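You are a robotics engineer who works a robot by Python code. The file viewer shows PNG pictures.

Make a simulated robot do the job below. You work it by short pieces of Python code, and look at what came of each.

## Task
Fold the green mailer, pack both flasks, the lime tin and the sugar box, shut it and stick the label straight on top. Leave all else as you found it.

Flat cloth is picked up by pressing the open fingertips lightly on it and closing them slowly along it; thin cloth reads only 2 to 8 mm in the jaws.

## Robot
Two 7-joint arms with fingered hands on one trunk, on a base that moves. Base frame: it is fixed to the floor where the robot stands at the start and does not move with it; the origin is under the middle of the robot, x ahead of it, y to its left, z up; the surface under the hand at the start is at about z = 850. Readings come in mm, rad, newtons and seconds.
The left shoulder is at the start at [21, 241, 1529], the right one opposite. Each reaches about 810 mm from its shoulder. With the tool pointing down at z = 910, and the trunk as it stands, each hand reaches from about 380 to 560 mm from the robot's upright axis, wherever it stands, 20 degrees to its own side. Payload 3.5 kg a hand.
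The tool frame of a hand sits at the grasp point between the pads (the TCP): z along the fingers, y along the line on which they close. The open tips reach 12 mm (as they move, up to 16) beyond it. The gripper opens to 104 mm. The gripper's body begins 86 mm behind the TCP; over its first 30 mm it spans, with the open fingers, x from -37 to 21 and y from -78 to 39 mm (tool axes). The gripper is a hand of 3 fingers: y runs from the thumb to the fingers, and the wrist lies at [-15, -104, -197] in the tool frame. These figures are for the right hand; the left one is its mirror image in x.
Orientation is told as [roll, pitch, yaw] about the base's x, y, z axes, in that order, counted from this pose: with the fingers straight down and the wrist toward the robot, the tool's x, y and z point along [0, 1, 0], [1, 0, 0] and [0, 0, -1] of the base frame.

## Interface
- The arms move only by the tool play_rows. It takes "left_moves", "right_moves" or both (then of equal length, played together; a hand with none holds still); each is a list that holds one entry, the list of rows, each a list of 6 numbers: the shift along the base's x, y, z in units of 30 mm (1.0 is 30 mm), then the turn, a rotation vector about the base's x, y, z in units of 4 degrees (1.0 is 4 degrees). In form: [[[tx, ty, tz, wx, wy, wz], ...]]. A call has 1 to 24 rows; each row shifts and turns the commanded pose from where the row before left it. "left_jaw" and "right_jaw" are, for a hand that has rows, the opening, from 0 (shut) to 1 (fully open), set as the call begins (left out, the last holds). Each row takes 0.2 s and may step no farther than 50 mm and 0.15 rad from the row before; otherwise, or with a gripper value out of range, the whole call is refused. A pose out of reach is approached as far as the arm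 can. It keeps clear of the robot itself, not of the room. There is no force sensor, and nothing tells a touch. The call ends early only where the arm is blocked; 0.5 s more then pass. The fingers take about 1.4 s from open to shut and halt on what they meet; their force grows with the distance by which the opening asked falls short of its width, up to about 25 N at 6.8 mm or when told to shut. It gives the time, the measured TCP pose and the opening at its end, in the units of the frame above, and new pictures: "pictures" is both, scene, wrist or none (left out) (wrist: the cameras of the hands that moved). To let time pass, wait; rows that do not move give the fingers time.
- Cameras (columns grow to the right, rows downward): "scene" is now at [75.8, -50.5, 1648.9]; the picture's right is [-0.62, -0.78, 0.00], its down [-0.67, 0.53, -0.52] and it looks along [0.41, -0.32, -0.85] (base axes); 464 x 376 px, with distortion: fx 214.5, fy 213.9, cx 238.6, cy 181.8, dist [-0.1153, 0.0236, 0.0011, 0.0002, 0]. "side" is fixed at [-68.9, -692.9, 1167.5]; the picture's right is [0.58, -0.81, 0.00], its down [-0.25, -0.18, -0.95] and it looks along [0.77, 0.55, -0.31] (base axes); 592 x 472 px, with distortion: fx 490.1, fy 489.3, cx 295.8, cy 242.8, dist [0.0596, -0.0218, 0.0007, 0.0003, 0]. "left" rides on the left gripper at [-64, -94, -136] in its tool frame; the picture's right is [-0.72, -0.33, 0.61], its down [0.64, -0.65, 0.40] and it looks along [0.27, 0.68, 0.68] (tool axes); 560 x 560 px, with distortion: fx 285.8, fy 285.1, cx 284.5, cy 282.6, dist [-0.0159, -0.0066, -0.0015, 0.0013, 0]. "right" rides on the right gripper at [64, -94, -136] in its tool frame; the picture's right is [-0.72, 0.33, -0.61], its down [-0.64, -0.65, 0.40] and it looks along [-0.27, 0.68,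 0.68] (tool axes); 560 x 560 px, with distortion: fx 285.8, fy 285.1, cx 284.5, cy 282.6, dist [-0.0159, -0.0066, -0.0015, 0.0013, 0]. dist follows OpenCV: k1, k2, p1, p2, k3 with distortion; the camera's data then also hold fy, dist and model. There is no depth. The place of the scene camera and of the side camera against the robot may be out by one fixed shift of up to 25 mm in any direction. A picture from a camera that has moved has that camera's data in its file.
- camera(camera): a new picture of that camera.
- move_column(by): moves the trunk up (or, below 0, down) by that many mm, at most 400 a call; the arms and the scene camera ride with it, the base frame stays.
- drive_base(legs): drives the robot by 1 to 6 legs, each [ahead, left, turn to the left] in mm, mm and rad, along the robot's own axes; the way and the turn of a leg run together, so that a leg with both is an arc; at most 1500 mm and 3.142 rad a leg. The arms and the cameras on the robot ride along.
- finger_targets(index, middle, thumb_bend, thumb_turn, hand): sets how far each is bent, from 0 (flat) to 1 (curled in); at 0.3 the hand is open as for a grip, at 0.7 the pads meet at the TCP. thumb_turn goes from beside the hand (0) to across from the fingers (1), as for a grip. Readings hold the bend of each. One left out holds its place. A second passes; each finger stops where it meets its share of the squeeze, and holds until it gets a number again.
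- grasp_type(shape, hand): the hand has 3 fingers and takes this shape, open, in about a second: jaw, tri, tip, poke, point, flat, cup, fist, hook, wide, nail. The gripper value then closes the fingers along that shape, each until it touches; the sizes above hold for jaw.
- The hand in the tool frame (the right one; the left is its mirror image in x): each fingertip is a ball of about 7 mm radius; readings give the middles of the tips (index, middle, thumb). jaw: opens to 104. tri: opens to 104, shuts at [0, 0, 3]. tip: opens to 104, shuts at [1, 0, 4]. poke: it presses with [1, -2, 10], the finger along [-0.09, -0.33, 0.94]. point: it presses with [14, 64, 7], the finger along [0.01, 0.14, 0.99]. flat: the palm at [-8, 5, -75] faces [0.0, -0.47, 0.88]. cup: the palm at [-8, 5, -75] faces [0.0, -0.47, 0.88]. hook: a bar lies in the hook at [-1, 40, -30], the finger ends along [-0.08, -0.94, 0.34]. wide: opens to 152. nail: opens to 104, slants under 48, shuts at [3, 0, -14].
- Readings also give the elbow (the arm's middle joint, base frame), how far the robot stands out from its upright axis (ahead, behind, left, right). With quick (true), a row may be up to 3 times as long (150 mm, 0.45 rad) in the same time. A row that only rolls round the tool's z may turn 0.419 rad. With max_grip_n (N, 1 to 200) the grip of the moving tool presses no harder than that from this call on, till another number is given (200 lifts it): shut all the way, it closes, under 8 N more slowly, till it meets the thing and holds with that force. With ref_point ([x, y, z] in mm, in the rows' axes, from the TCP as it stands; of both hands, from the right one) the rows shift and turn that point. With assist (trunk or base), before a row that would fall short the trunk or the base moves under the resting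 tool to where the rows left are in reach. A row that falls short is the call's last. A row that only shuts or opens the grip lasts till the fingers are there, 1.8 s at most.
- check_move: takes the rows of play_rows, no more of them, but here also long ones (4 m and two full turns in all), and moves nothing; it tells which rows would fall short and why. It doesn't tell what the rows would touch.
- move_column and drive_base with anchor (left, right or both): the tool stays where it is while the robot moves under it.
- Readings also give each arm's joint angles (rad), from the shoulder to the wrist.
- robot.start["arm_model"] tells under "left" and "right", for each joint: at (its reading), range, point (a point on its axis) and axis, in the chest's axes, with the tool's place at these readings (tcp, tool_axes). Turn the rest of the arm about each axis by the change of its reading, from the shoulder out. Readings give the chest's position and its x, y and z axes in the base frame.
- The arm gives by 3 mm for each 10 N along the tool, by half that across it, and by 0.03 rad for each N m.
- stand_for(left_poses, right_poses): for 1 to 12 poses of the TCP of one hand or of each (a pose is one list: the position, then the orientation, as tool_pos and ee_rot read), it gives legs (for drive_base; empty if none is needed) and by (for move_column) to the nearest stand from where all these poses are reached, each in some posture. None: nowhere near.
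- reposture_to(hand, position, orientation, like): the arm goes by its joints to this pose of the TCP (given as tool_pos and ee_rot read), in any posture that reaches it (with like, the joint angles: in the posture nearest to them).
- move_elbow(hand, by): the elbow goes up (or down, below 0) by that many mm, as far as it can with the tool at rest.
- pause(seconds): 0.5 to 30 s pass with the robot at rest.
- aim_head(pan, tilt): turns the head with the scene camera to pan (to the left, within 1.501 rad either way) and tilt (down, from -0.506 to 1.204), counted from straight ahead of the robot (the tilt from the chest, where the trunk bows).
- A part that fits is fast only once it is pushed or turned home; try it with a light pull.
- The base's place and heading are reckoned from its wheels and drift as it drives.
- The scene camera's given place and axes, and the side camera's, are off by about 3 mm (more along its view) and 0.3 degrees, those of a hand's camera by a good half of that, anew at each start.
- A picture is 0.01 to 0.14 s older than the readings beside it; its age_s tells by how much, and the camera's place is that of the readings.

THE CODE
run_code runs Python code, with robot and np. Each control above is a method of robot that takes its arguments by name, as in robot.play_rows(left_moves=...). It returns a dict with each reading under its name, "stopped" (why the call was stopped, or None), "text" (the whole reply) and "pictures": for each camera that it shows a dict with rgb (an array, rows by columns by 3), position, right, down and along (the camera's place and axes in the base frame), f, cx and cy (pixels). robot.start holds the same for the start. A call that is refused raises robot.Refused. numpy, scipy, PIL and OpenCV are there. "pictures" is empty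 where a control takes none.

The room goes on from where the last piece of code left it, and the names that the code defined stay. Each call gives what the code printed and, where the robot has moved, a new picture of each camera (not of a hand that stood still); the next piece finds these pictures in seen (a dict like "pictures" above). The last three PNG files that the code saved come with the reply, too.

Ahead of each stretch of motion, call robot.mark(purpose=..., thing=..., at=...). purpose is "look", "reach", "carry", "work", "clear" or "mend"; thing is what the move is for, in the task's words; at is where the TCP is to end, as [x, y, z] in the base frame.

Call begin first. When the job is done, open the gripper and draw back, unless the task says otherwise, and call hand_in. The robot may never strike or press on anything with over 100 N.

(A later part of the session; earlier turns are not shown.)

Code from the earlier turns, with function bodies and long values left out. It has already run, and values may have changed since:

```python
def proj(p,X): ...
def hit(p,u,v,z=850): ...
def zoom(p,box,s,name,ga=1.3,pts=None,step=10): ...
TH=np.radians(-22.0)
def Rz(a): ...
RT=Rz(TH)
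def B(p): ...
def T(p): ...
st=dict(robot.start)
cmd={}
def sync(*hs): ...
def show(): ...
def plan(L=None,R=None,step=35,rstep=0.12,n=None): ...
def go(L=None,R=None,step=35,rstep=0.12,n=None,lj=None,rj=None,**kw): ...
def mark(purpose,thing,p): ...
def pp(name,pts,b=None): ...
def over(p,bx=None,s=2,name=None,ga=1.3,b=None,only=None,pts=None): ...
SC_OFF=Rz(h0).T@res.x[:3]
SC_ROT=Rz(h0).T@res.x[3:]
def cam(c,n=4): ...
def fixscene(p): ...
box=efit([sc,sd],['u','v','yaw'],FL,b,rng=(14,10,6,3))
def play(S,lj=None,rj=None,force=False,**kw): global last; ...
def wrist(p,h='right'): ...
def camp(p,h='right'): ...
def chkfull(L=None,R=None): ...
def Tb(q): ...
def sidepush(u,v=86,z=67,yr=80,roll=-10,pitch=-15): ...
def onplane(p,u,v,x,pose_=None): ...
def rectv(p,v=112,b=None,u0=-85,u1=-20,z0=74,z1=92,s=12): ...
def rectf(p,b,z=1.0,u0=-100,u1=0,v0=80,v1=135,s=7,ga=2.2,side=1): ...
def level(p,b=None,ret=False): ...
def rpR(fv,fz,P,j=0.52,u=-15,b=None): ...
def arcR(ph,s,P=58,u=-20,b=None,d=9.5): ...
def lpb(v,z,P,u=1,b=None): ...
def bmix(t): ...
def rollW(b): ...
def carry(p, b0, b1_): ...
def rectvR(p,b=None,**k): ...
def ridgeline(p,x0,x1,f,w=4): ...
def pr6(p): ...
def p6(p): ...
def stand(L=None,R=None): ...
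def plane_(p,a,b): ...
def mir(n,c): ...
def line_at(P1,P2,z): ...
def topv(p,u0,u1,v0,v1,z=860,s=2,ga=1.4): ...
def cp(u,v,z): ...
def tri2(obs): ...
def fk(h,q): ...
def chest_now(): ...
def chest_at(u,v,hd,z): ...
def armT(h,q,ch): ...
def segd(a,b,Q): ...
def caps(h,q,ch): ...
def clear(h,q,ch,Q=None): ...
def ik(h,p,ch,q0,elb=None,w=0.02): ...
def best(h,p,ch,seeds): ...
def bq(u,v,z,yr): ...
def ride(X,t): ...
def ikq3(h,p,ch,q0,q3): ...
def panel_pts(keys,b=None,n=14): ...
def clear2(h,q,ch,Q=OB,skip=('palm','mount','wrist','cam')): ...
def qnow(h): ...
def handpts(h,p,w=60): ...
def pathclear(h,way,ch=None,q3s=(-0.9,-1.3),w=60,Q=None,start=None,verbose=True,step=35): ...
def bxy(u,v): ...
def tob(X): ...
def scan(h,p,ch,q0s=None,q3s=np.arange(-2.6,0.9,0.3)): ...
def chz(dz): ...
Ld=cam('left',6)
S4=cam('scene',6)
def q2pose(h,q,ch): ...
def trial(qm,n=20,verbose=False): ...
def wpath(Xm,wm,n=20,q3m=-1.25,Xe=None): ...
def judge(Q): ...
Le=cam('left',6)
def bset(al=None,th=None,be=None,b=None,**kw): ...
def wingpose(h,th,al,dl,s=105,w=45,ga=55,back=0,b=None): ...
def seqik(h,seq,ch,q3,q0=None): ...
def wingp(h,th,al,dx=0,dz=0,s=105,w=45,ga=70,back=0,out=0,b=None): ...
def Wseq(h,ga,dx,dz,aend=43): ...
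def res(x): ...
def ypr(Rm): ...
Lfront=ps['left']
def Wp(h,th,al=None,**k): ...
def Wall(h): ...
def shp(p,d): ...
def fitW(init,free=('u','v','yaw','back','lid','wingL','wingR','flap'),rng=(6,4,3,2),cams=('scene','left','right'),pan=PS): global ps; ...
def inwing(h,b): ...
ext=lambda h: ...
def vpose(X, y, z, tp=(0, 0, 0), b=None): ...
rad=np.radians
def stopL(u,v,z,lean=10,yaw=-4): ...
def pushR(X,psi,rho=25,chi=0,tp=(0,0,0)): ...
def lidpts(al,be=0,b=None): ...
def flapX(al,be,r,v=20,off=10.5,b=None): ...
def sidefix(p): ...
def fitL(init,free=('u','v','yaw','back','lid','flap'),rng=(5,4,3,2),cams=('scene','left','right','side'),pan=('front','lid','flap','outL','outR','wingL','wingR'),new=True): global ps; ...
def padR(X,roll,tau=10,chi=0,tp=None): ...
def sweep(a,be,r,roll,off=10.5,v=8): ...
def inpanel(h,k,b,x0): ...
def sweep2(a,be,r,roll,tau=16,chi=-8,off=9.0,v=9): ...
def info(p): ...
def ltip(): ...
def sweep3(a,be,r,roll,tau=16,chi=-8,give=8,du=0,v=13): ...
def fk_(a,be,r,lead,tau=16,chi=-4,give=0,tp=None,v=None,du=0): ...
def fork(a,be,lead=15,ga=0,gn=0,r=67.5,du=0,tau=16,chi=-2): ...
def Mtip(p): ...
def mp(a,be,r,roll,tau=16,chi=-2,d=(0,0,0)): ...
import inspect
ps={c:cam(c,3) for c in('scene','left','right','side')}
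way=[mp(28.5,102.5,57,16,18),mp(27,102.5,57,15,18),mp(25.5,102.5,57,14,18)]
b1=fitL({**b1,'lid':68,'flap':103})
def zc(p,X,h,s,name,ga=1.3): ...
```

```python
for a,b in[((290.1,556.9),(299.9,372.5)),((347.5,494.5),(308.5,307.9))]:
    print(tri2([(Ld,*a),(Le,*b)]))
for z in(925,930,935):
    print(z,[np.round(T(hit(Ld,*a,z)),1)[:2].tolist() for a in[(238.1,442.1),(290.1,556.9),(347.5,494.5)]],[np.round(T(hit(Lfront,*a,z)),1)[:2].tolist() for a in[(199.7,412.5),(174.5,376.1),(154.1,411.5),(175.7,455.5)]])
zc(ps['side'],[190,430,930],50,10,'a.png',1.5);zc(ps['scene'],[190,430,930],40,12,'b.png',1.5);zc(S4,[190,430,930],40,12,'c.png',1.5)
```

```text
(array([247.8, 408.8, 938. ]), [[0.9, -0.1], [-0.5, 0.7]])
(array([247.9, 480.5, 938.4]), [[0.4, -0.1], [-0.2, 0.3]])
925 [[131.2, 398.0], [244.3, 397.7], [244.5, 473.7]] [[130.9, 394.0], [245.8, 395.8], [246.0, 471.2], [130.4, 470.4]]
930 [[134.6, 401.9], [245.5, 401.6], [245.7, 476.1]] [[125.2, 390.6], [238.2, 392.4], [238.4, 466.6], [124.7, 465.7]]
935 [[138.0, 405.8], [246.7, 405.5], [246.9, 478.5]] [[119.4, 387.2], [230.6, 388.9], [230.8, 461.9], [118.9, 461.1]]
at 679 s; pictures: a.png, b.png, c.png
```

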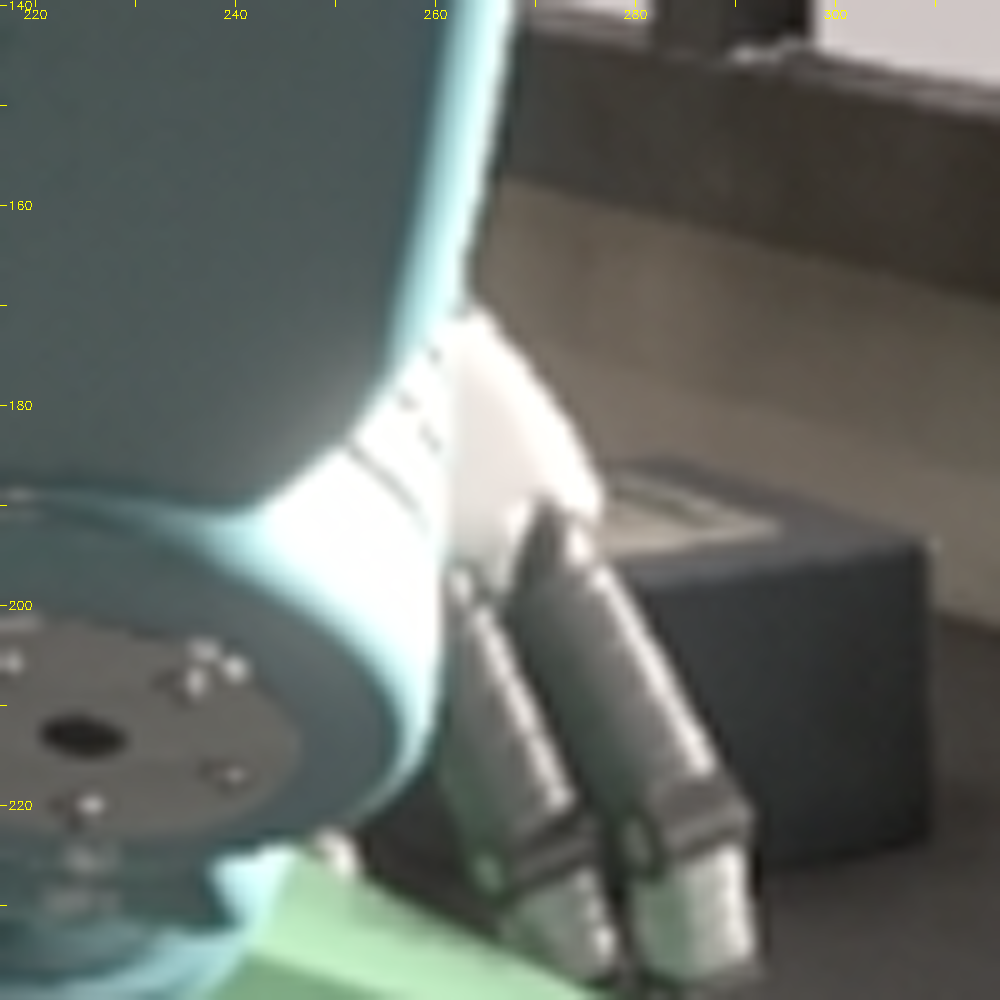

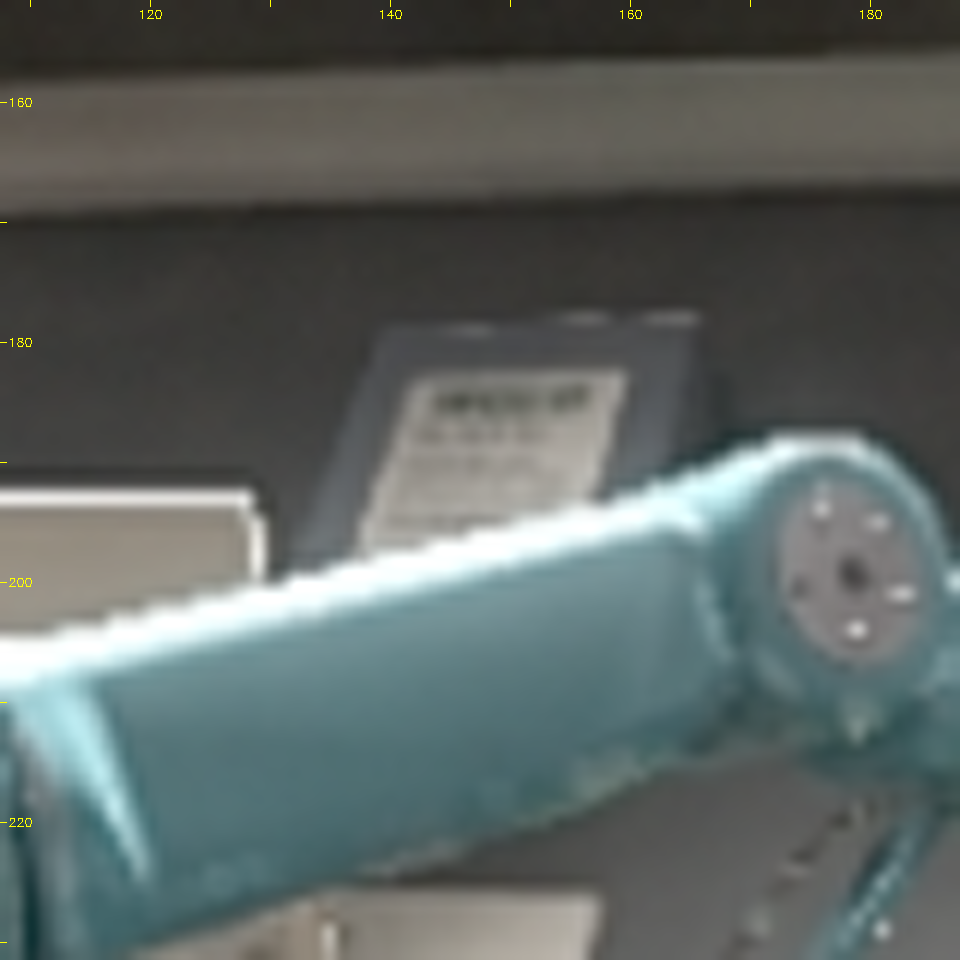

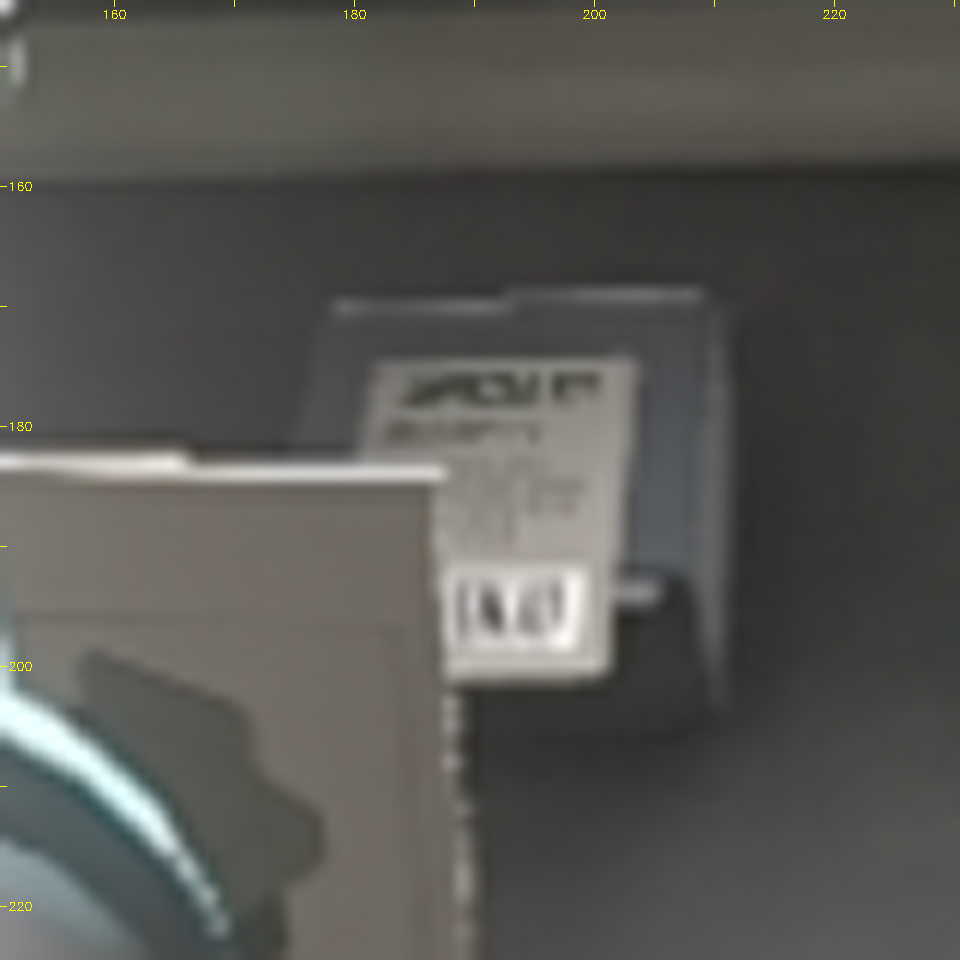

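```python
def lpose(X,psi,pit=0,tp=(0,0,0)):
    c,s=np.cos(rad(psi)),np.sin(rad(psi))
    z=np.array([c*np.cos(rad(pit)),s*np.cos(rad(pit)),-np.sin(rad(pit))]);y=np.array([-c*np.sin(rad(pit)),-s*np.sin(rad(pit)),-np.cos(rad(pit))])
    Rt=np.stack([np.cross(y,z),y,z],1)
    return B(np.array(X,float)-Rt@np.array(tp,float)),RT@Rt
def allik(h,p,ch,q3s=(-1.5,-0.8,0,0.6)):
    out=[]
    for q3 in q3s:
        for q0 in([0.5,0.5,q3,1.3,2,-0.9,0],[0.5,0.5,q3,1.3,-2,-0.9,0],[0.5,0.5,q3,1.3,0,-0.9,2.5],[0.5,0.5,q3,1.3,0,-0.9,-2.5],[0.5,0.5,q3,1.3,0,0.9,2.],[0.5,0.5,q3,1.3,0,0.9,-2.],[0.5,0.5,q3,1.3,2,0.9,0],[0.5,0.5,q3,1.3,-2,0.9,0]):
            q,e=ikq3(h,p,ch,np.array(q0,float),q3)
            if e<1 and abs(q[2]-q3)<0.2 and not any(np.abs(q-o).max()<0.1 for o in out): out.append(q)
    return out
for psi in(30,50):
    print('psi',psi)
    for nm,p,ch in(('pick',lpose([143,412,926],psi),chest_at(-440,270,30,1400)),('place',lpose([-108,80,960],psi,15),chest_now())):
        print(nm,np.round(wrist(p)))
        for q in allik('right',p,ch): print('  ',np.round(q,2),np.round(armT('right',q,ch)[0][3]),clear('right',q,ch))
print(qnow('right'))
```

```text
psi 30
pick [ -35.  326. 1030.]
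   [ 0.75  0.4  -1.5   1.19 -0.26 -0.8  -1.45] [ -80.   95. 1182.] (16, 'mount')
   [ 0.4   0.25 -0.8   1.19  2.74  0.66  1.12] [-157.   94. 1128.] (16, 'mount')
   [ 0.4   0.25 -0.8   1.19 -0.4  -0.67 -2.02] [-157.   94. 1128.] (16, 'mount')
   [ 0.21 -0.2  -0.    1.19  2.8   0.45  0.17] [-253.  171. 1113.] (16, 'mount')
   [ 0.21 -0.2  -0.    1.19 -0.34 -0.45 -2.97] [-253.  171. 1113.] (16, 'mount')
place [-257.   11. 1111.]
   [ 0.46  0.46 -1.5   1.78 -0.1  -0.99 -2.06] [-324. -249. 1190.] (351, 'palm')
   [-0.08  0.22 -0.8   1.78 -0.12 -0.92 -2.8 ] [-454. -185. 1146.] (351, 'palm')
   [-0.4  -0.37 -0.19  1.78 -0.05 -0.85  2.53] [-527.  -21. 1178.] (351, 'palm')
psi 50
pick [   5.  271. 1030.]
   [ 0.77  0.54 -1.51  1.21  2.83  0.4   1.56] [ -66.   57. 1197.] (64, 'mount')
   [ 0.76  0.54 -1.5   1.21 -0.3  -0.4  -1.61] [ -67.   56. 1196.] (64, 'mount')
   [ 0.41  0.4  -0.8   1.21  0.15 -0.37 -2.64] [-136.   54. 1140.] (64, 'mount')
   [ 0.22 -0.04 -0.    1.21 -2.67  0.56 -0.66] [-226.  131. 1108.] (64, 'mount')
   [ 0.22 -0.04 -0.    1.21  0.47 -0.56  2.49] [-225.  131. 1108.] (64, 'mount')
   [ 0.31 -0.37  0.55  1.21  0.42 -0.72  1.92] [-250.  212. 1130.] (64, 'mount')
   [ 0.31 -0.37  0.55  1.21 -2.72  0.72 -1.22] [-250.  212. 1130.] (64, 'mount')
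place [-225.  -36. 1111.]
   [ 0.54  0.57 -1.5   1.77  0.19 -0.71 -2.5 ] [-312. -281. 1213.] (369, 'palm')
   [ 0.02  0.36 -0.8   1.77 -2.82  0.85 -0.11] [-424. -227. 1156.] (369, 'palm')
   [-0.01  0.33 -0.75  1.77  0.33 -0.87  2.97] [-433. -218. 1153.] (369, 'palm')
   [-0.29 -0.37 -0.03  1.77  0.22 -1.11  2.03] [-499.  -27. 1169.] (369, 'palm')
[ 0.958  0.562 -2.012  1.445 -0.419  0.129  0.942]
at 679 s; pictures: none, as the robot has not moved
```

```python
p0=cmd['right']
way=[shp(p0,[-8,0,1.5]),shp(p0,[-16,0,4]),shp(p0,[-30,-5,12]),shp(p0,[-55,-30,45])]
print(chkfull(R=way))
mark('clear','tuck flap of the mailer',way[-1])
S=plan(R=way[:2],step=6)['right']+[way[2],shp(p0,[-43,-16,27]),way[3]]
r=play({'right':S})
show()
b1=fitL({**b1,'flap':99})
print(np.round(tob(pp('flap',[383,0,-2.5],b1))-[0,0,851.5],1))
over(ps['side'],bx=(120,150,330,360),s=5,name='a.png',b=b1,only=['flap','front','lid'])
over(ps['right'],bx=(200,130,500,430),s=4,name='b.png',b=b1,only=['flap','front'],ga=1.7)
over(ps['scene'],bx=(170,200,300,300),s=8,name='c.png',b=b1,only=['flap','front','lid'])
```

```text
every row is in reach
left T [ 31.  161.8 915.9] ypr [-87.   -0.1   9.9] err [1.3 1.  0.9] 0.1 w 81.4 jaw [0.38, 0.38, 0.39, 0.99] 
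    tips [[27.9, 113.0, 911.0], [45.0, 114.0, 914.2], [29.3, 212.8, 913.1]] elbow [-189.  385. 1269.] q [0.962, 0.269, -1.639, 0.808, 1.993, -0.555, -1.445]
right T [-1.877e+02  2.000e-01  9.444e+02] ypr [ 95.2  -9.2 -14.2] err [-3.5  1.2 -1.1] 0.1 w 155.9 fingers [0.03, 0.0, 0.02, 0.8] 
    tips [[-210.8, 86.3, 973.5], [-190.4, 100.7, 983.5], [-206.9, -79.8, 933.9]] elbow [-250. -334. 1316.] q [1.082, 0.752, -2.166, 1.819, -0.419, -0.054, 0.929]
t 681.6 chest [-458.2  102.8 1445.5] out [517.0, 240.0, 358.0, 505.0]
{'u': np.float64(-64.8), 'v': np.float64(99.9), 'yaw': np.float64(1.1), 'back': np.float64(85.6), 'lid': np.float64(69.0), 'flap': np.float64(109.1)} n [222, 49, 118, 150] med 0.66
alpha 25.3
[-65.5  -0.5  68.9]
at 682 s; pictures: scene, right, side, a.png, b.png, c.png
```

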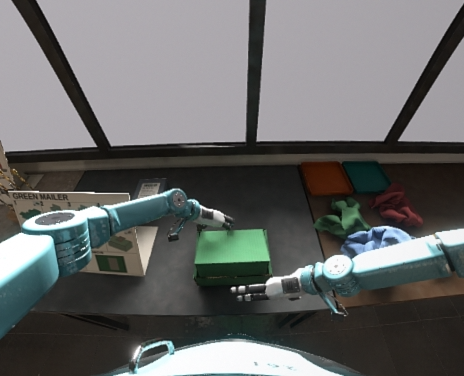

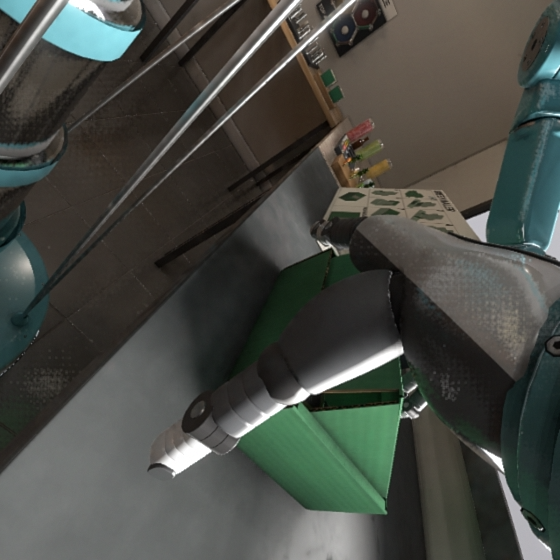

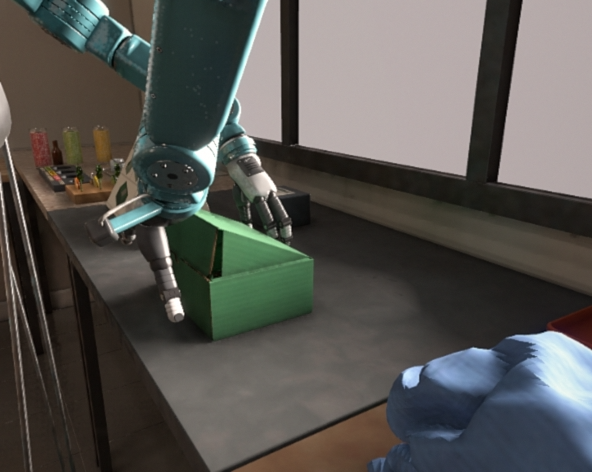

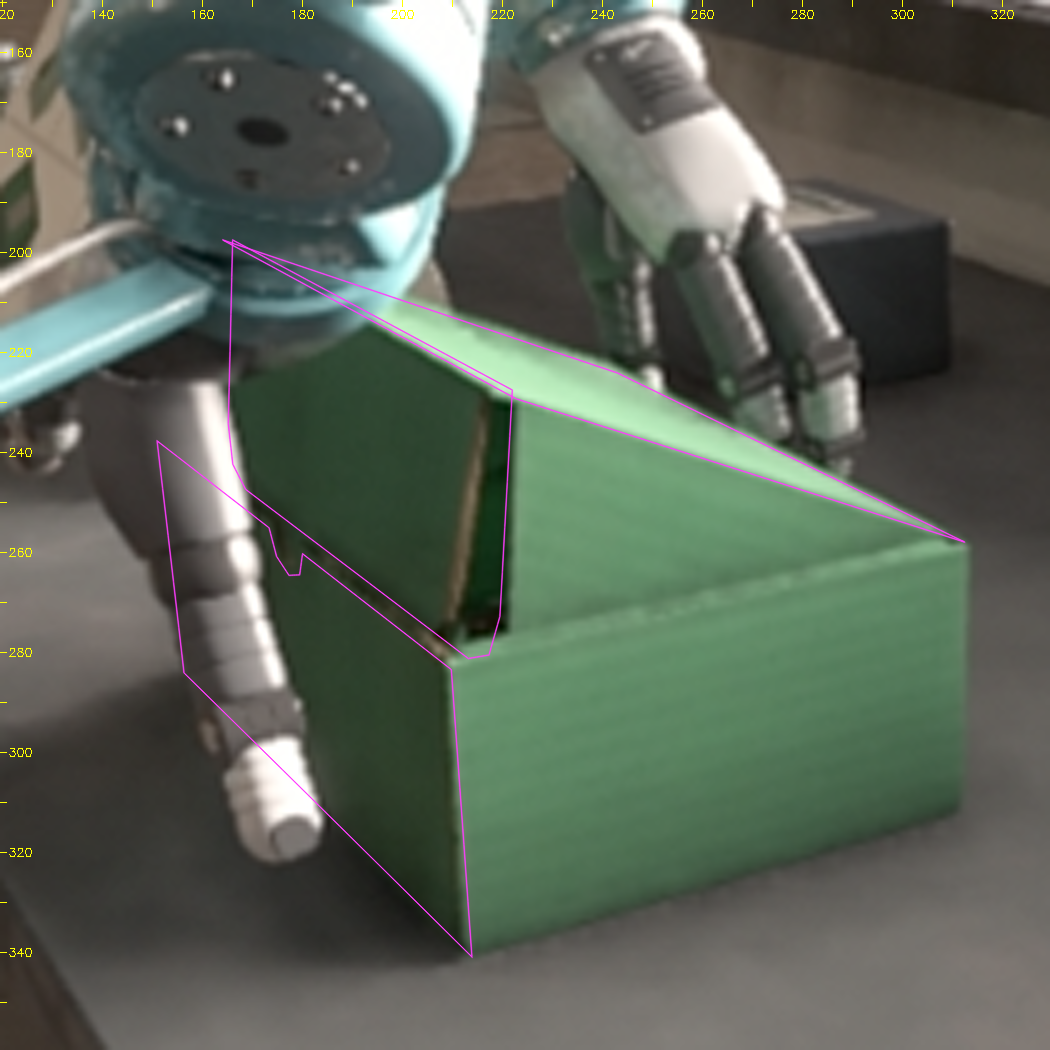

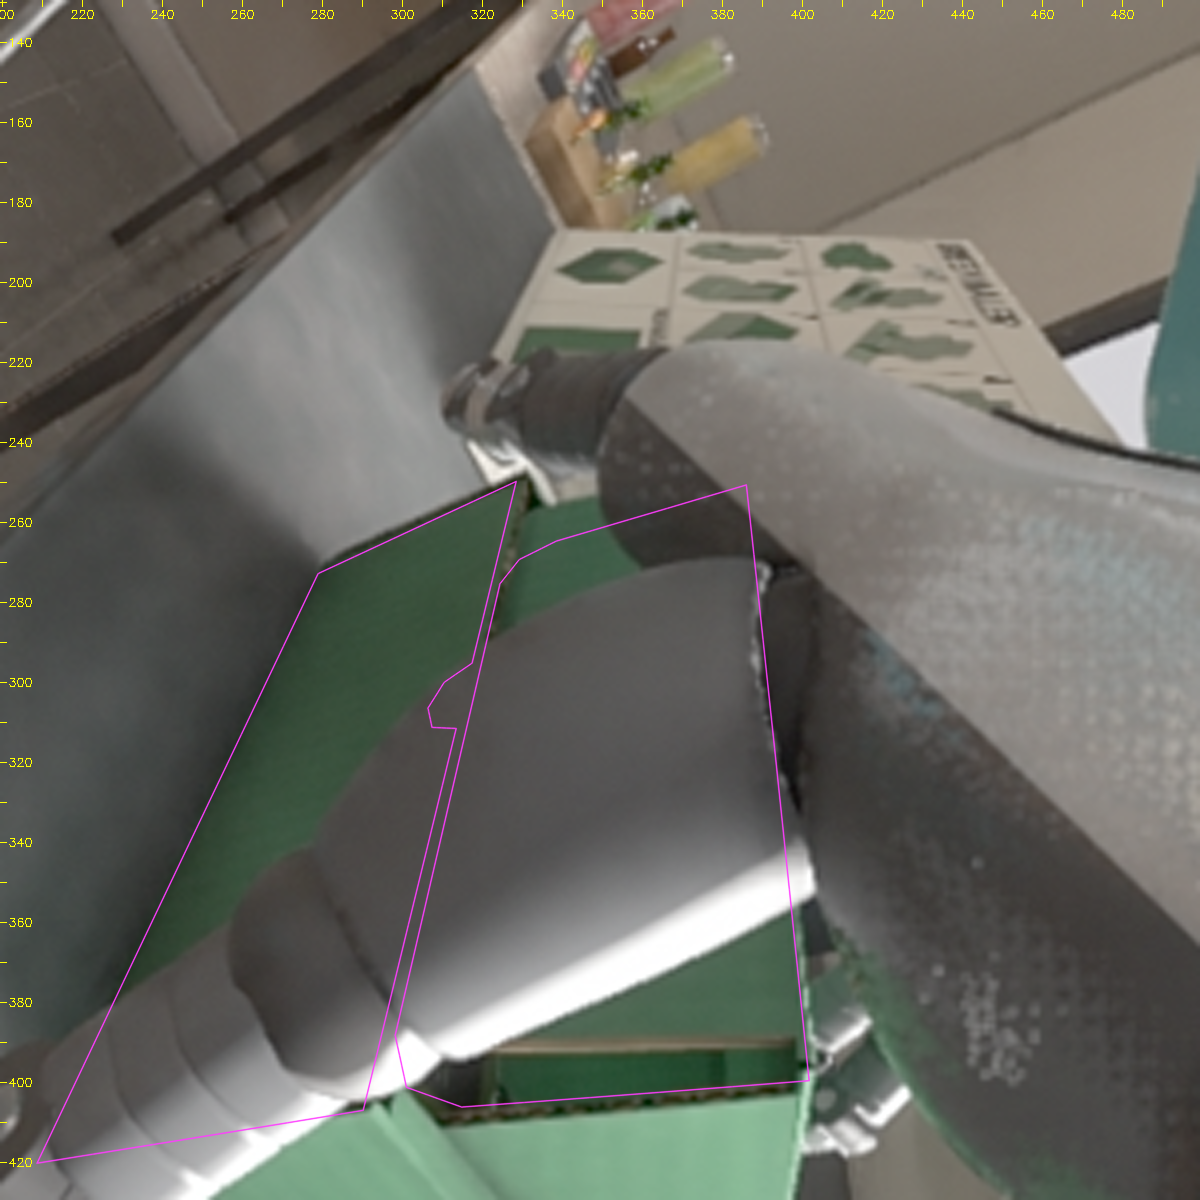

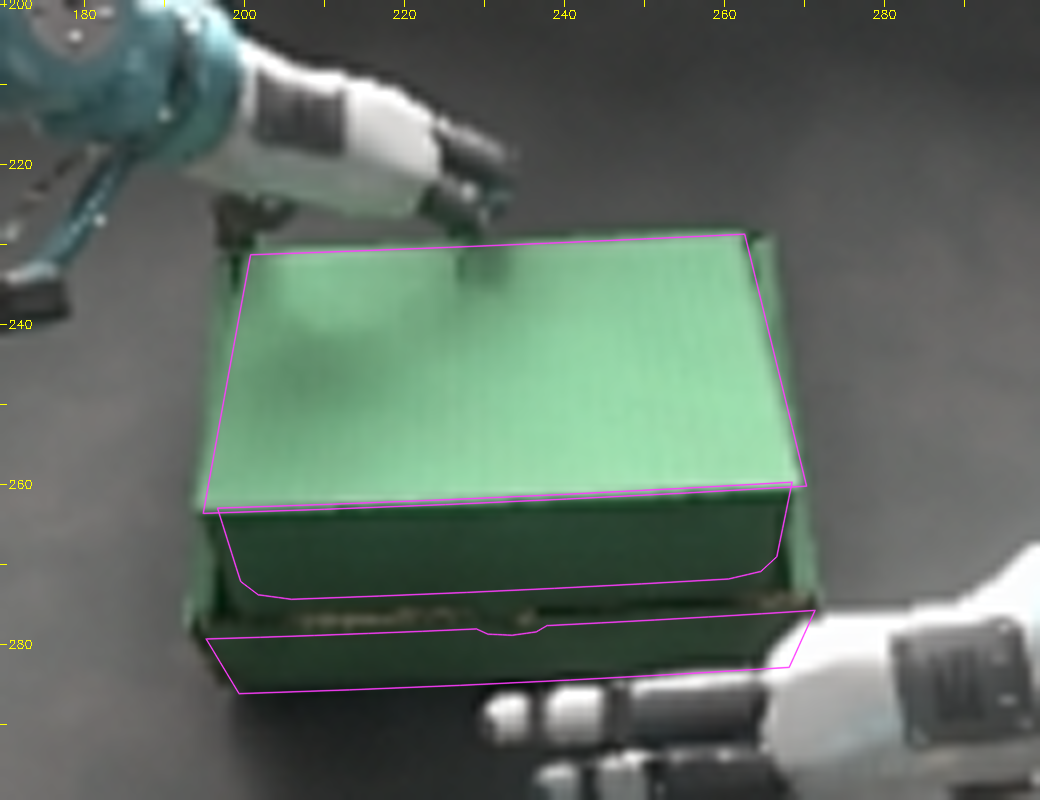

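```python
box.update(u=-63.0,v=100.6,yaw=0.6,back=88)
STP=(-462,300,28)
chP=chest_at(*STP,1445.5);chN=chest_now()
print(np.round(chest_at(-464.7,104.1,-1.4,1445.5)[0],1),np.round(chN[0],1))
PSI=45
def lp(d,dz=0,psi=None,X=(143,418,926)):
    psi=PSI if psi is None else psi
    return lpose(np.array(X)+[-d*np.cos(rad(psi)),-d*np.sin(rad(psi)),dz],psi)
for q3 in(-1.5,-1.1):
    q=np.array([0.77,0.5,q3,1.2,-0.3,-0.5,-1.6])
    for d,dz in((110,90),(60,0),(0,0),(-8,0),(40,30)):
        q,e=ikq3('right',lp(d,dz),chP,q,q3);P=armT('right',q,chP)[0];print(d,dz,round(e),np.round(q,2),clear('right',q,chP),np.round(P[3]),round(np.linalg.norm(P[5]-P[1])))
qc,e=ikq3('right',lp(110,90),chP,np.array([0.77,0.5,-1.5,1.2,-0.3,-0.5,-1.6]),-1.5)
pc=q2pose('right',qc,chN);print(np.round(T(pc[0])),np.round(wrist(pc)),np.round(camp(pc)))
q0=qnow('right')
for t in np.linspace(0,1,11):
    q=q0+(qc-q0)*t;p=q2pose('right',q,chN)
    f=lambda x: np.round(T(p[0]+p[1]@np.array(x))).tolist()
    print(round(t,1),f([0,0,0]),'mid',f([-11,105,-19]),'th',f([24,-78,-9]),'cam',f([69,-99,-143]),'wr',f([-15,-104,-197]))
```

```text
[-455.3  103.9 1445.5] [-458.2  102.8 1445.5]
110 90 0 [ 0.65  0.86 -1.5   1.74 -0.34 -0.66 -1.58] (90, 'palm') [-110.  -24. 1270.] 417
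60 0 0 [ 0.63  0.55 -1.5   1.15 -0.63 -0.42 -1.29] (68, 'mount') [-122.   57. 1222.] 518
0 0 0 [ 0.72  0.37 -1.5   0.83 -0.65 -0.27 -1.23] (48, 'mount') [-118.  118. 1223.] 554
-8 0 0 [ 0.74  0.33 -1.5   0.77 -0.68 -0.24 -1.19] (45, 'mount') [-119.  129. 1223.] 559
40 30 0 [ 0.69  0.58 -1.5   1.24 -0.42 -0.44 -1.47] (53, 'mount') [-109.   55. 1236.] 506
110 90 0 [ 0.36  0.81 -1.1   1.74 -0.22 -0.6  -1.93] (90, 'palm') [-152.  -35. 1236.] 417
60 0 0 [ 0.43  0.5  -1.1   1.15 -0.47 -0.31 -1.77] (68, 'mount') [-159.   49. 1195.] 517
0 0 0 [ 0.57  0.33 -1.1   0.83 -0.38 -0.18 -1.85] (48, 'mount') [-144.  114. 1201.] 554
-8 0 0 [ 0.6   0.3  -1.1   0.77 -0.39 -0.16 -1.85] (45, 'mount') [-143.  125. 1203.] 559
40 30 0 [ 0.48  0.53 -1.1   1.24 -0.24 -0.37 -1.97] (53, 'mount') [-146.   48. 1205.] 506
[  16. -122. 1022.] [-179. -160. 1123.] [ -99. -220. 1114.]
0.0 [-187.0, -1.0, 944.0] mid [-190.0, 99.0, 982.0] th [-205.0, -80.0, 935.0] cam [-278.0, -127.0, 1049.0] wr [-208.0, -138.0, 1120.0]
0.1 [-157.0, -2.0, 947.0] mid [-176.0, 98.0, 978.0] th [-167.0, -83.0, 937.0] cam [-259.0, -133.0, 1035.0] wr [-206.0, -135.0, 1120.0]
0.2 [-128.0, -7.0, 952.0] mid [-160.0, 94.0, 972.0] th [-130.0, -89.0, 946.0] cam [-237.0, -140.0, 1026.0] wr [-203.0, -134.0, 1120.0]
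0.3 [-101.0, -14.0, 959.0] mid [-142.0, 84.0, 963.0] th [-97.0, -96.0, 960.0] cam [-214.0, -150.0, 1022.0] wr [-200.0, -133.0, 1120.0]
0.4 [-76.0, -25.0, 968.0] mid [-123.0, 71.0, 953.0] th [-67.0, -106.0, 979.0] cam [-191.0, -161.0, 1024.0] wr [-197.0, -134.0, 1120.0]
0.5 [-53.0, -37.0, 978.0] mid [-101.0, 52.0, 943.0] th [-43.0, -115.0, 1001.0] cam [-169.0, -174.0, 1032.0] wr [-194.0, -136.0, 1121.0]
0.6 [-34.0, -52.0, 988.0] mid [-80.0, 27.0, 933.0] th [-23.0, -125.0, 1025.0] cam [-150.0, -187.0, 1044.0] wr [-191.0, -139.0, 1121.0]
0.7 [-17.0, -68.0, 998.0] mid [-58.0, -2.0, 925.0] th [-9.0, -133.0, 1048.0] cam [-134.0, -200.0, 1060.0] wr [-188.0, -143.0, 1122.0]
0.8 [-3.0, -85.0, 1008.0] mid [-38.0, -36.0, 919.0] th [2.0, -140.0, 1069.0] cam [-121.0, -212.0, 1079.0] wr [-185.0, -147.0, 1122.0]
0.9 [8.0, -103.0, 1016.0] mid [-19.0, -75.0, 916.0] th [9.0, -144.0, 1087.0] cam [-112.0, -221.0, 1099.0] wr [-182.0, -153.0, 1123.0]
1.0 [16.0, -122.0, 1022.0] mid [-4.0, -116.0, 916.0] th [13.0, -147.0, 1100.0] cam [-104.0, -227.0, 1119.0] wr [-179.0, -160.0, 1123.0]
at 682 s; pictures: none, as the robot has not moved
```

```python
def lidL(al,s=122,off=0,v=0):
    X=tob(pp('lid',[157+s,v,-2.5],bset(al,90,100)));n=np.array([np.sin(rad(al)),0,np.cos(rad(al))])
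    return vpose(X+n*(7+6*np.sin(rad(al))+off)+[0,0,3.5],[0,-1,0],[0,0,-1])
for al in(25,15,5,0): print(al,np.round(T(lidL(al)[0]),1),np.round(tob(pp('lid',[157+122,0,-2.5],bset(al,90,100)))-[0,0,851.5],1))
pl=cmd['left'];h0=lidL(25,off=14)
wL=[shp(pl,[3,0,40]),stopL(80,48,1000,8,-3),stopL(25,18,1022,4,-1),h0]
qc,e=ikq3('right',lp(110,125),chP,np.array([0.77,0.5,-1.5,1.2,-0.3,-0.5,-1.6]),-1.5)
wR=[];q0=qnow('right');sync('right')
for t in np.linspace(0,1,11)[1:]:
    tt=t*t*(3-2*t)*0.5+0.5*t
    q=q0+(qc-q0)*tt;p=shp(q2pose('right',q,chN),np.array([-15,-70,60])*np.sin(np.pi*t**0.7));wR.append(p)
    f=lambda x: np.round(T(p[0]+p[1]@np.array(x))).tolist()
    print(round(t,1),f([0,0,0]),'mid',f([-11,105,-19]),'th',f([24,-78,-9]),'cam',f([69,-99,-143]),'wr',f([-15,-104,-197]))
S=plan(L=wL,R=wR,step=35,rstep=0.14);print(len(S['left']))
print(chkfull(L=S['left'],R=S['right']) if len(S['left'])<=24 else 'long')
```

```text
25 [-89.4 100.6 996.8] [-30.4   0.3 133.2]
15 [-98.7 100.5 976.5] [-38.    0.2 113.3]
5 [-104.2  100.4  954.9] [-41.9   0.2  92.4]
0 [-105.5  100.3  943.8] [-42.5   0.2  81.8]
0.1 [-177.0, -42.0, 983.0] mid [-190.0, 58.0, 1018.0] th [-190.0, -123.0, 973.0] cam [-275.0, -171.0, 1076.0] wr [-216.0, -177.0, 1157.0]
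0.2 [-155.0, -64.0, 1006.0] mid [-180.0, 37.0, 1032.0] th [-160.0, -145.0, 997.0] cam [-261.0, -195.0, 1085.0] wr [-218.0, -194.0, 1175.0]
0.3 [-126.0, -79.0, 1023.0] mid [-163.0, 21.0, 1035.0] th [-125.0, -161.0, 1021.0] cam [-239.0, -213.0, 1089.0] wr [-217.0, -202.0, 1186.0]
0.4 [-96.0, -92.0, 1039.0] mid [-141.0, 4.0, 1029.0] th [-89.0, -174.0, 1047.0] cam [-212.0, -228.0, 1095.0] wr [-214.0, -204.0, 1192.0]
0.5 [-67.0, -104.0, 1051.0] mid [-114.0, -14.0, 1016.0] th [-57.0, -182.0, 1074.0] cam [-185.0, -240.0, 1103.0] wr [-209.0, -202.0, 1193.0]
0.6 [-41.0, -114.0, 1061.0] mid [-85.0, -37.0, 1001.0] th [-32.0, -186.0, 1100.0] cam [-160.0, -248.0, 1116.0] wr [-203.0, -197.0, 1190.0]
0.7 [-20.0, -122.0, 1067.0] mid [-58.0, -62.0, 986.0] th [-14.0, -183.0, 1121.0] cam [-139.0, -251.0, 1131.0] wr [-197.0, -190.0, 1185.0]
0.8 [-4.0, -126.0, 1068.0] mid [-35.0, -86.0, 973.0] th [-2.0, -174.0, 1134.0] cam [-124.0, -248.0, 1144.0] wr [-191.0, -181.0, 1178.0]
0.9 [7.0, -126.0, 1064.0] mid [-17.0, -106.0, 962.0] th [6.0, -162.0, 1138.0] cam [-113.0, -239.0, 1152.0] wr [-185.0, -171.0, 1169.0]
1.0 [16.0, -122.0, 1057.0] mid [-4.0, -116.0, 951.0] th [13.0, -147.0, 1135.0] cam [-105.0, -227.0, 1154.0] wr [-179.0, -160.0, 1158.0]
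17
every row is in reach
at 682 s; pictures: scene, side
```

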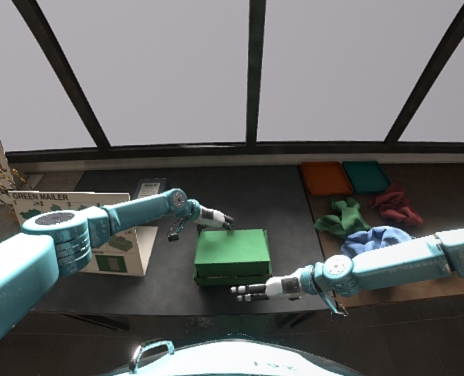

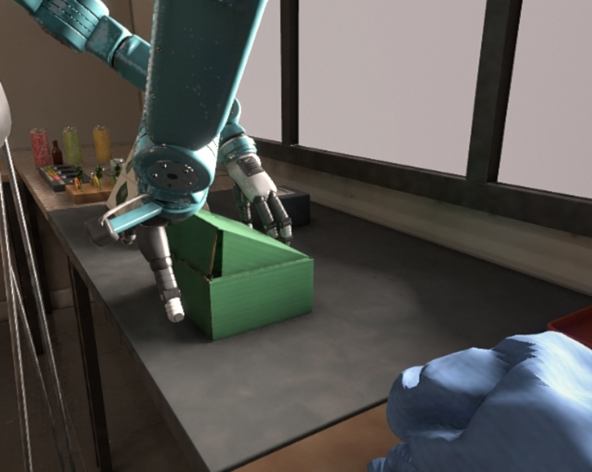

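```python
wR=[]
for t in np.linspace(0,1,11)[1:]:
    tt=t*t*(3-2*t)*0.5+0.5*t
    q=q0+(qc-q0)*tt;wR.append(shp(q2pose('right',q,chN),np.array([-15,-80,68])*np.sin(np.pi*t**0.7)))
prs=[lidL(25,off=6),lidL(25),lidL(22),lidL(18.5),lidL(15)]
SL=plan(L=wL,n=13)['left']+prs
SR=plan(R=wR,step=40,rstep=0.14,n=len(SL))['right'];print(len(SL),len(SR))
SL=SL+[SL[-1]]*(len(SR)-len(SL))
mark('work','lid of the mailer',prs[-1])
r=play({'left':SL,'right':SR},rj=0.45)
show()
b1=fitL({**b1,'lid':78,'flap':97},free=('u','v','yaw','back','lid'),pan=('front','lid','outL','outR','wingL','wingR'))
over(ps['side'],bx=(120,150,330,360),s=5,name='a.png',b=b1,only=['front','lid'])
over(ps['scene'],bx=(170,200,300,300),s=8,name='c.png',b=b1,only=['front','lid'])
```

```text
18 18
left T [-96.8 102.2 976.3] ypr [-89.3  -0.1   0.2] err [ 1.9  1.7 -0.2] 0.2 w 81.6 jaw [0.38, 0.38, 0.39, 0.99] 
    tips [[-102.7, 53.1, 972.5], [-85.1, 53.9, 972.7], [-96.9, 153.2, 973.4]] elbow [-157.  422. 1340.] q [1.265, 0.358, -2.08, 1.51, 1.607, -0.339, -0.501]
right T [  19.3 -122.8 1056. ] ypr [ -2.8  89.4 161.6] err [ 3.6 -0.8 -0.7] 0.2 w 46.8 jaw [0.52, 0.52, 0.52, 1.0] 
    tips [[25.4, -128.0, 1026.4], [20.5, -110.7, 1025.8], [22.4, -122.0, 1087.3]] elbow [-241. -343. 1359.] q [1.271, 0.805, -2.243, 1.857, -0.356, -0.82, -1.1]
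t 685.7 chest [-457.9  103.3 1445. ] out [506.0, 240.0, 398.0, 519.0]
Traceback (most recent call last):
  File "code300", line 8, in fitL
    ps={c:cam(c,3) for c in('scene','left','right','side')};ps['side']=sidefix(ps['side'])
          ~~~^^^^^
  File "code14", line 13, in cam
    return fixscene(p) if c=='scene' else fixside(p) if c=='side' else p
           ~~~~~~~~^^^
  File "code15", line 3, in fixscene
    return adj(p,np.r_[Rz(h0)@SC_OFF,Rz(st['robot x, y, heading'][2])@SC_ROT])
                       ~~^^^^
  File "code7", line 23, in Rz
    def Rz(a): return Rot.from_euler('z',a).as_matrix()
                      ~~~~~~~~~~~~~~^^^^^^^
ValueError: setting an array element with a sequence. The requested array has an inhomogeneous shape after 2 dimensions. The detected shape was (2, 3) + inhomogeneous part.
at 686 s; pictures: scene, right, left, side
```

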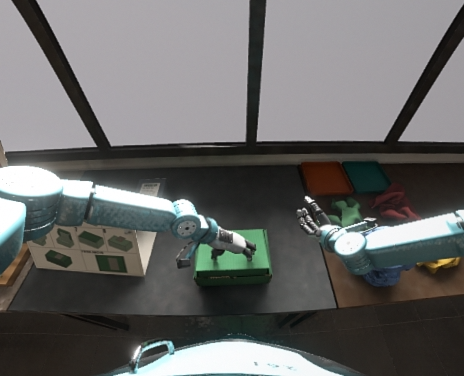

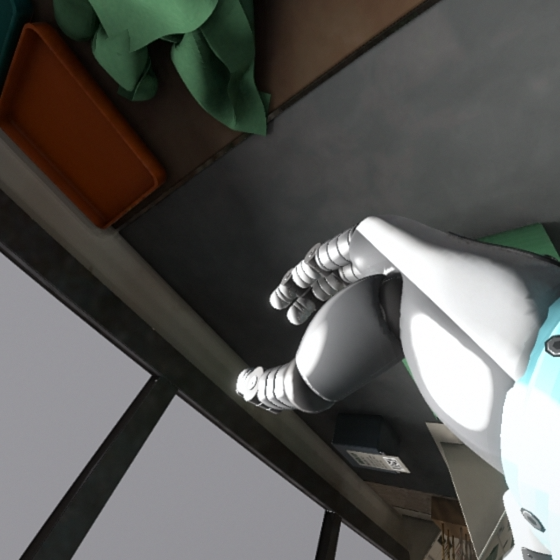

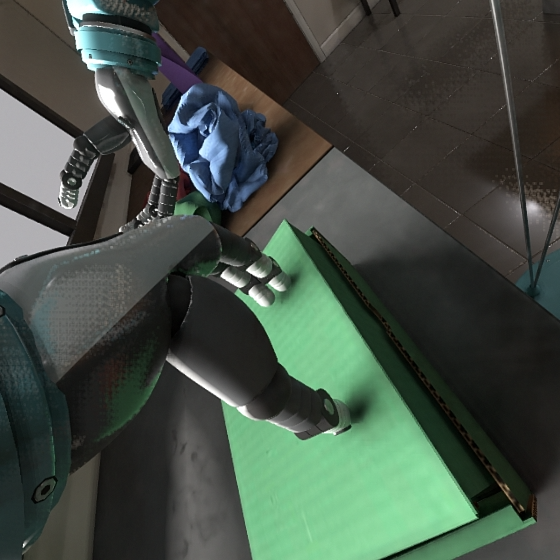

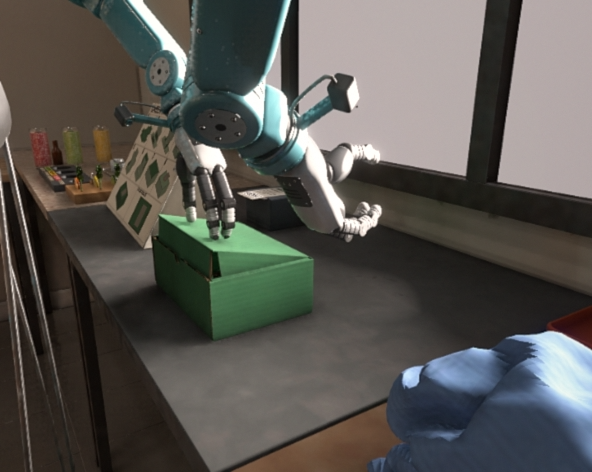

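```python
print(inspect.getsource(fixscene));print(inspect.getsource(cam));print(SC_OFF,SC_ROT)
import linecache
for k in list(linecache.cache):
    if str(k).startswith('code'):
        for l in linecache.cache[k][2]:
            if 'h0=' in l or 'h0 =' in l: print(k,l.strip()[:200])
raw=robot.camera(camera='scene')['pictures']['scene']
print(np.array(ps['scene']['position'])-np.array(raw['position']))
for a in(0,TH): print(a,Rz(a)@SC_OFF)
```

```text
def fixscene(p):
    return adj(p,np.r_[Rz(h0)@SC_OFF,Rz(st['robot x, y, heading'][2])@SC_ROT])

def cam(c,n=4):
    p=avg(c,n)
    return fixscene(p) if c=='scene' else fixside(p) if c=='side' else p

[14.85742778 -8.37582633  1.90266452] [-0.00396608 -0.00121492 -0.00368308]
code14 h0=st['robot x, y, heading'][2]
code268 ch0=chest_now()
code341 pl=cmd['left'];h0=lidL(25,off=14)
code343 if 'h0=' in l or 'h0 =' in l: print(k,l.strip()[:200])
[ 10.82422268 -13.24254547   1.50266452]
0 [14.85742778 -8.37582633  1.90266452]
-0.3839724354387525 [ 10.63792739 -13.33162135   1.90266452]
at 686 s; pictures: none, as the robot has not moved
```

```python
h0=TH
b1=fitL({**b1,'lid':78,'flap':97},free=('u','v','yaw','back','lid'),pan=('front','lid','outL','outR','wingL','wingR'),cams=('scene','left','side'))
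over(ps['side'],bx=(120,150,330,360),s=5,name='a.png',b=b1,only=['front','lid'])
over(ps['left'],bx=(200,180,560,560),s=3,name='b.png',b=b1,only=['front','lid'])
R1,S1,D1=ps['right'],ps['scene'],ps['side']
zc(R1,[190,430,930],60,8,'c.png',1.5)
```

```text
{'u': np.float64(-64.4), 'v': np.float64(100.6), 'yaw': np.float64(0.5), 'back': np.float64(86.6), 'lid': np.float64(79.4)} n [162, 92, 145] med 0.47
alpha 14.1
at 686 s; pictures: a.png, b.png, c.png
```

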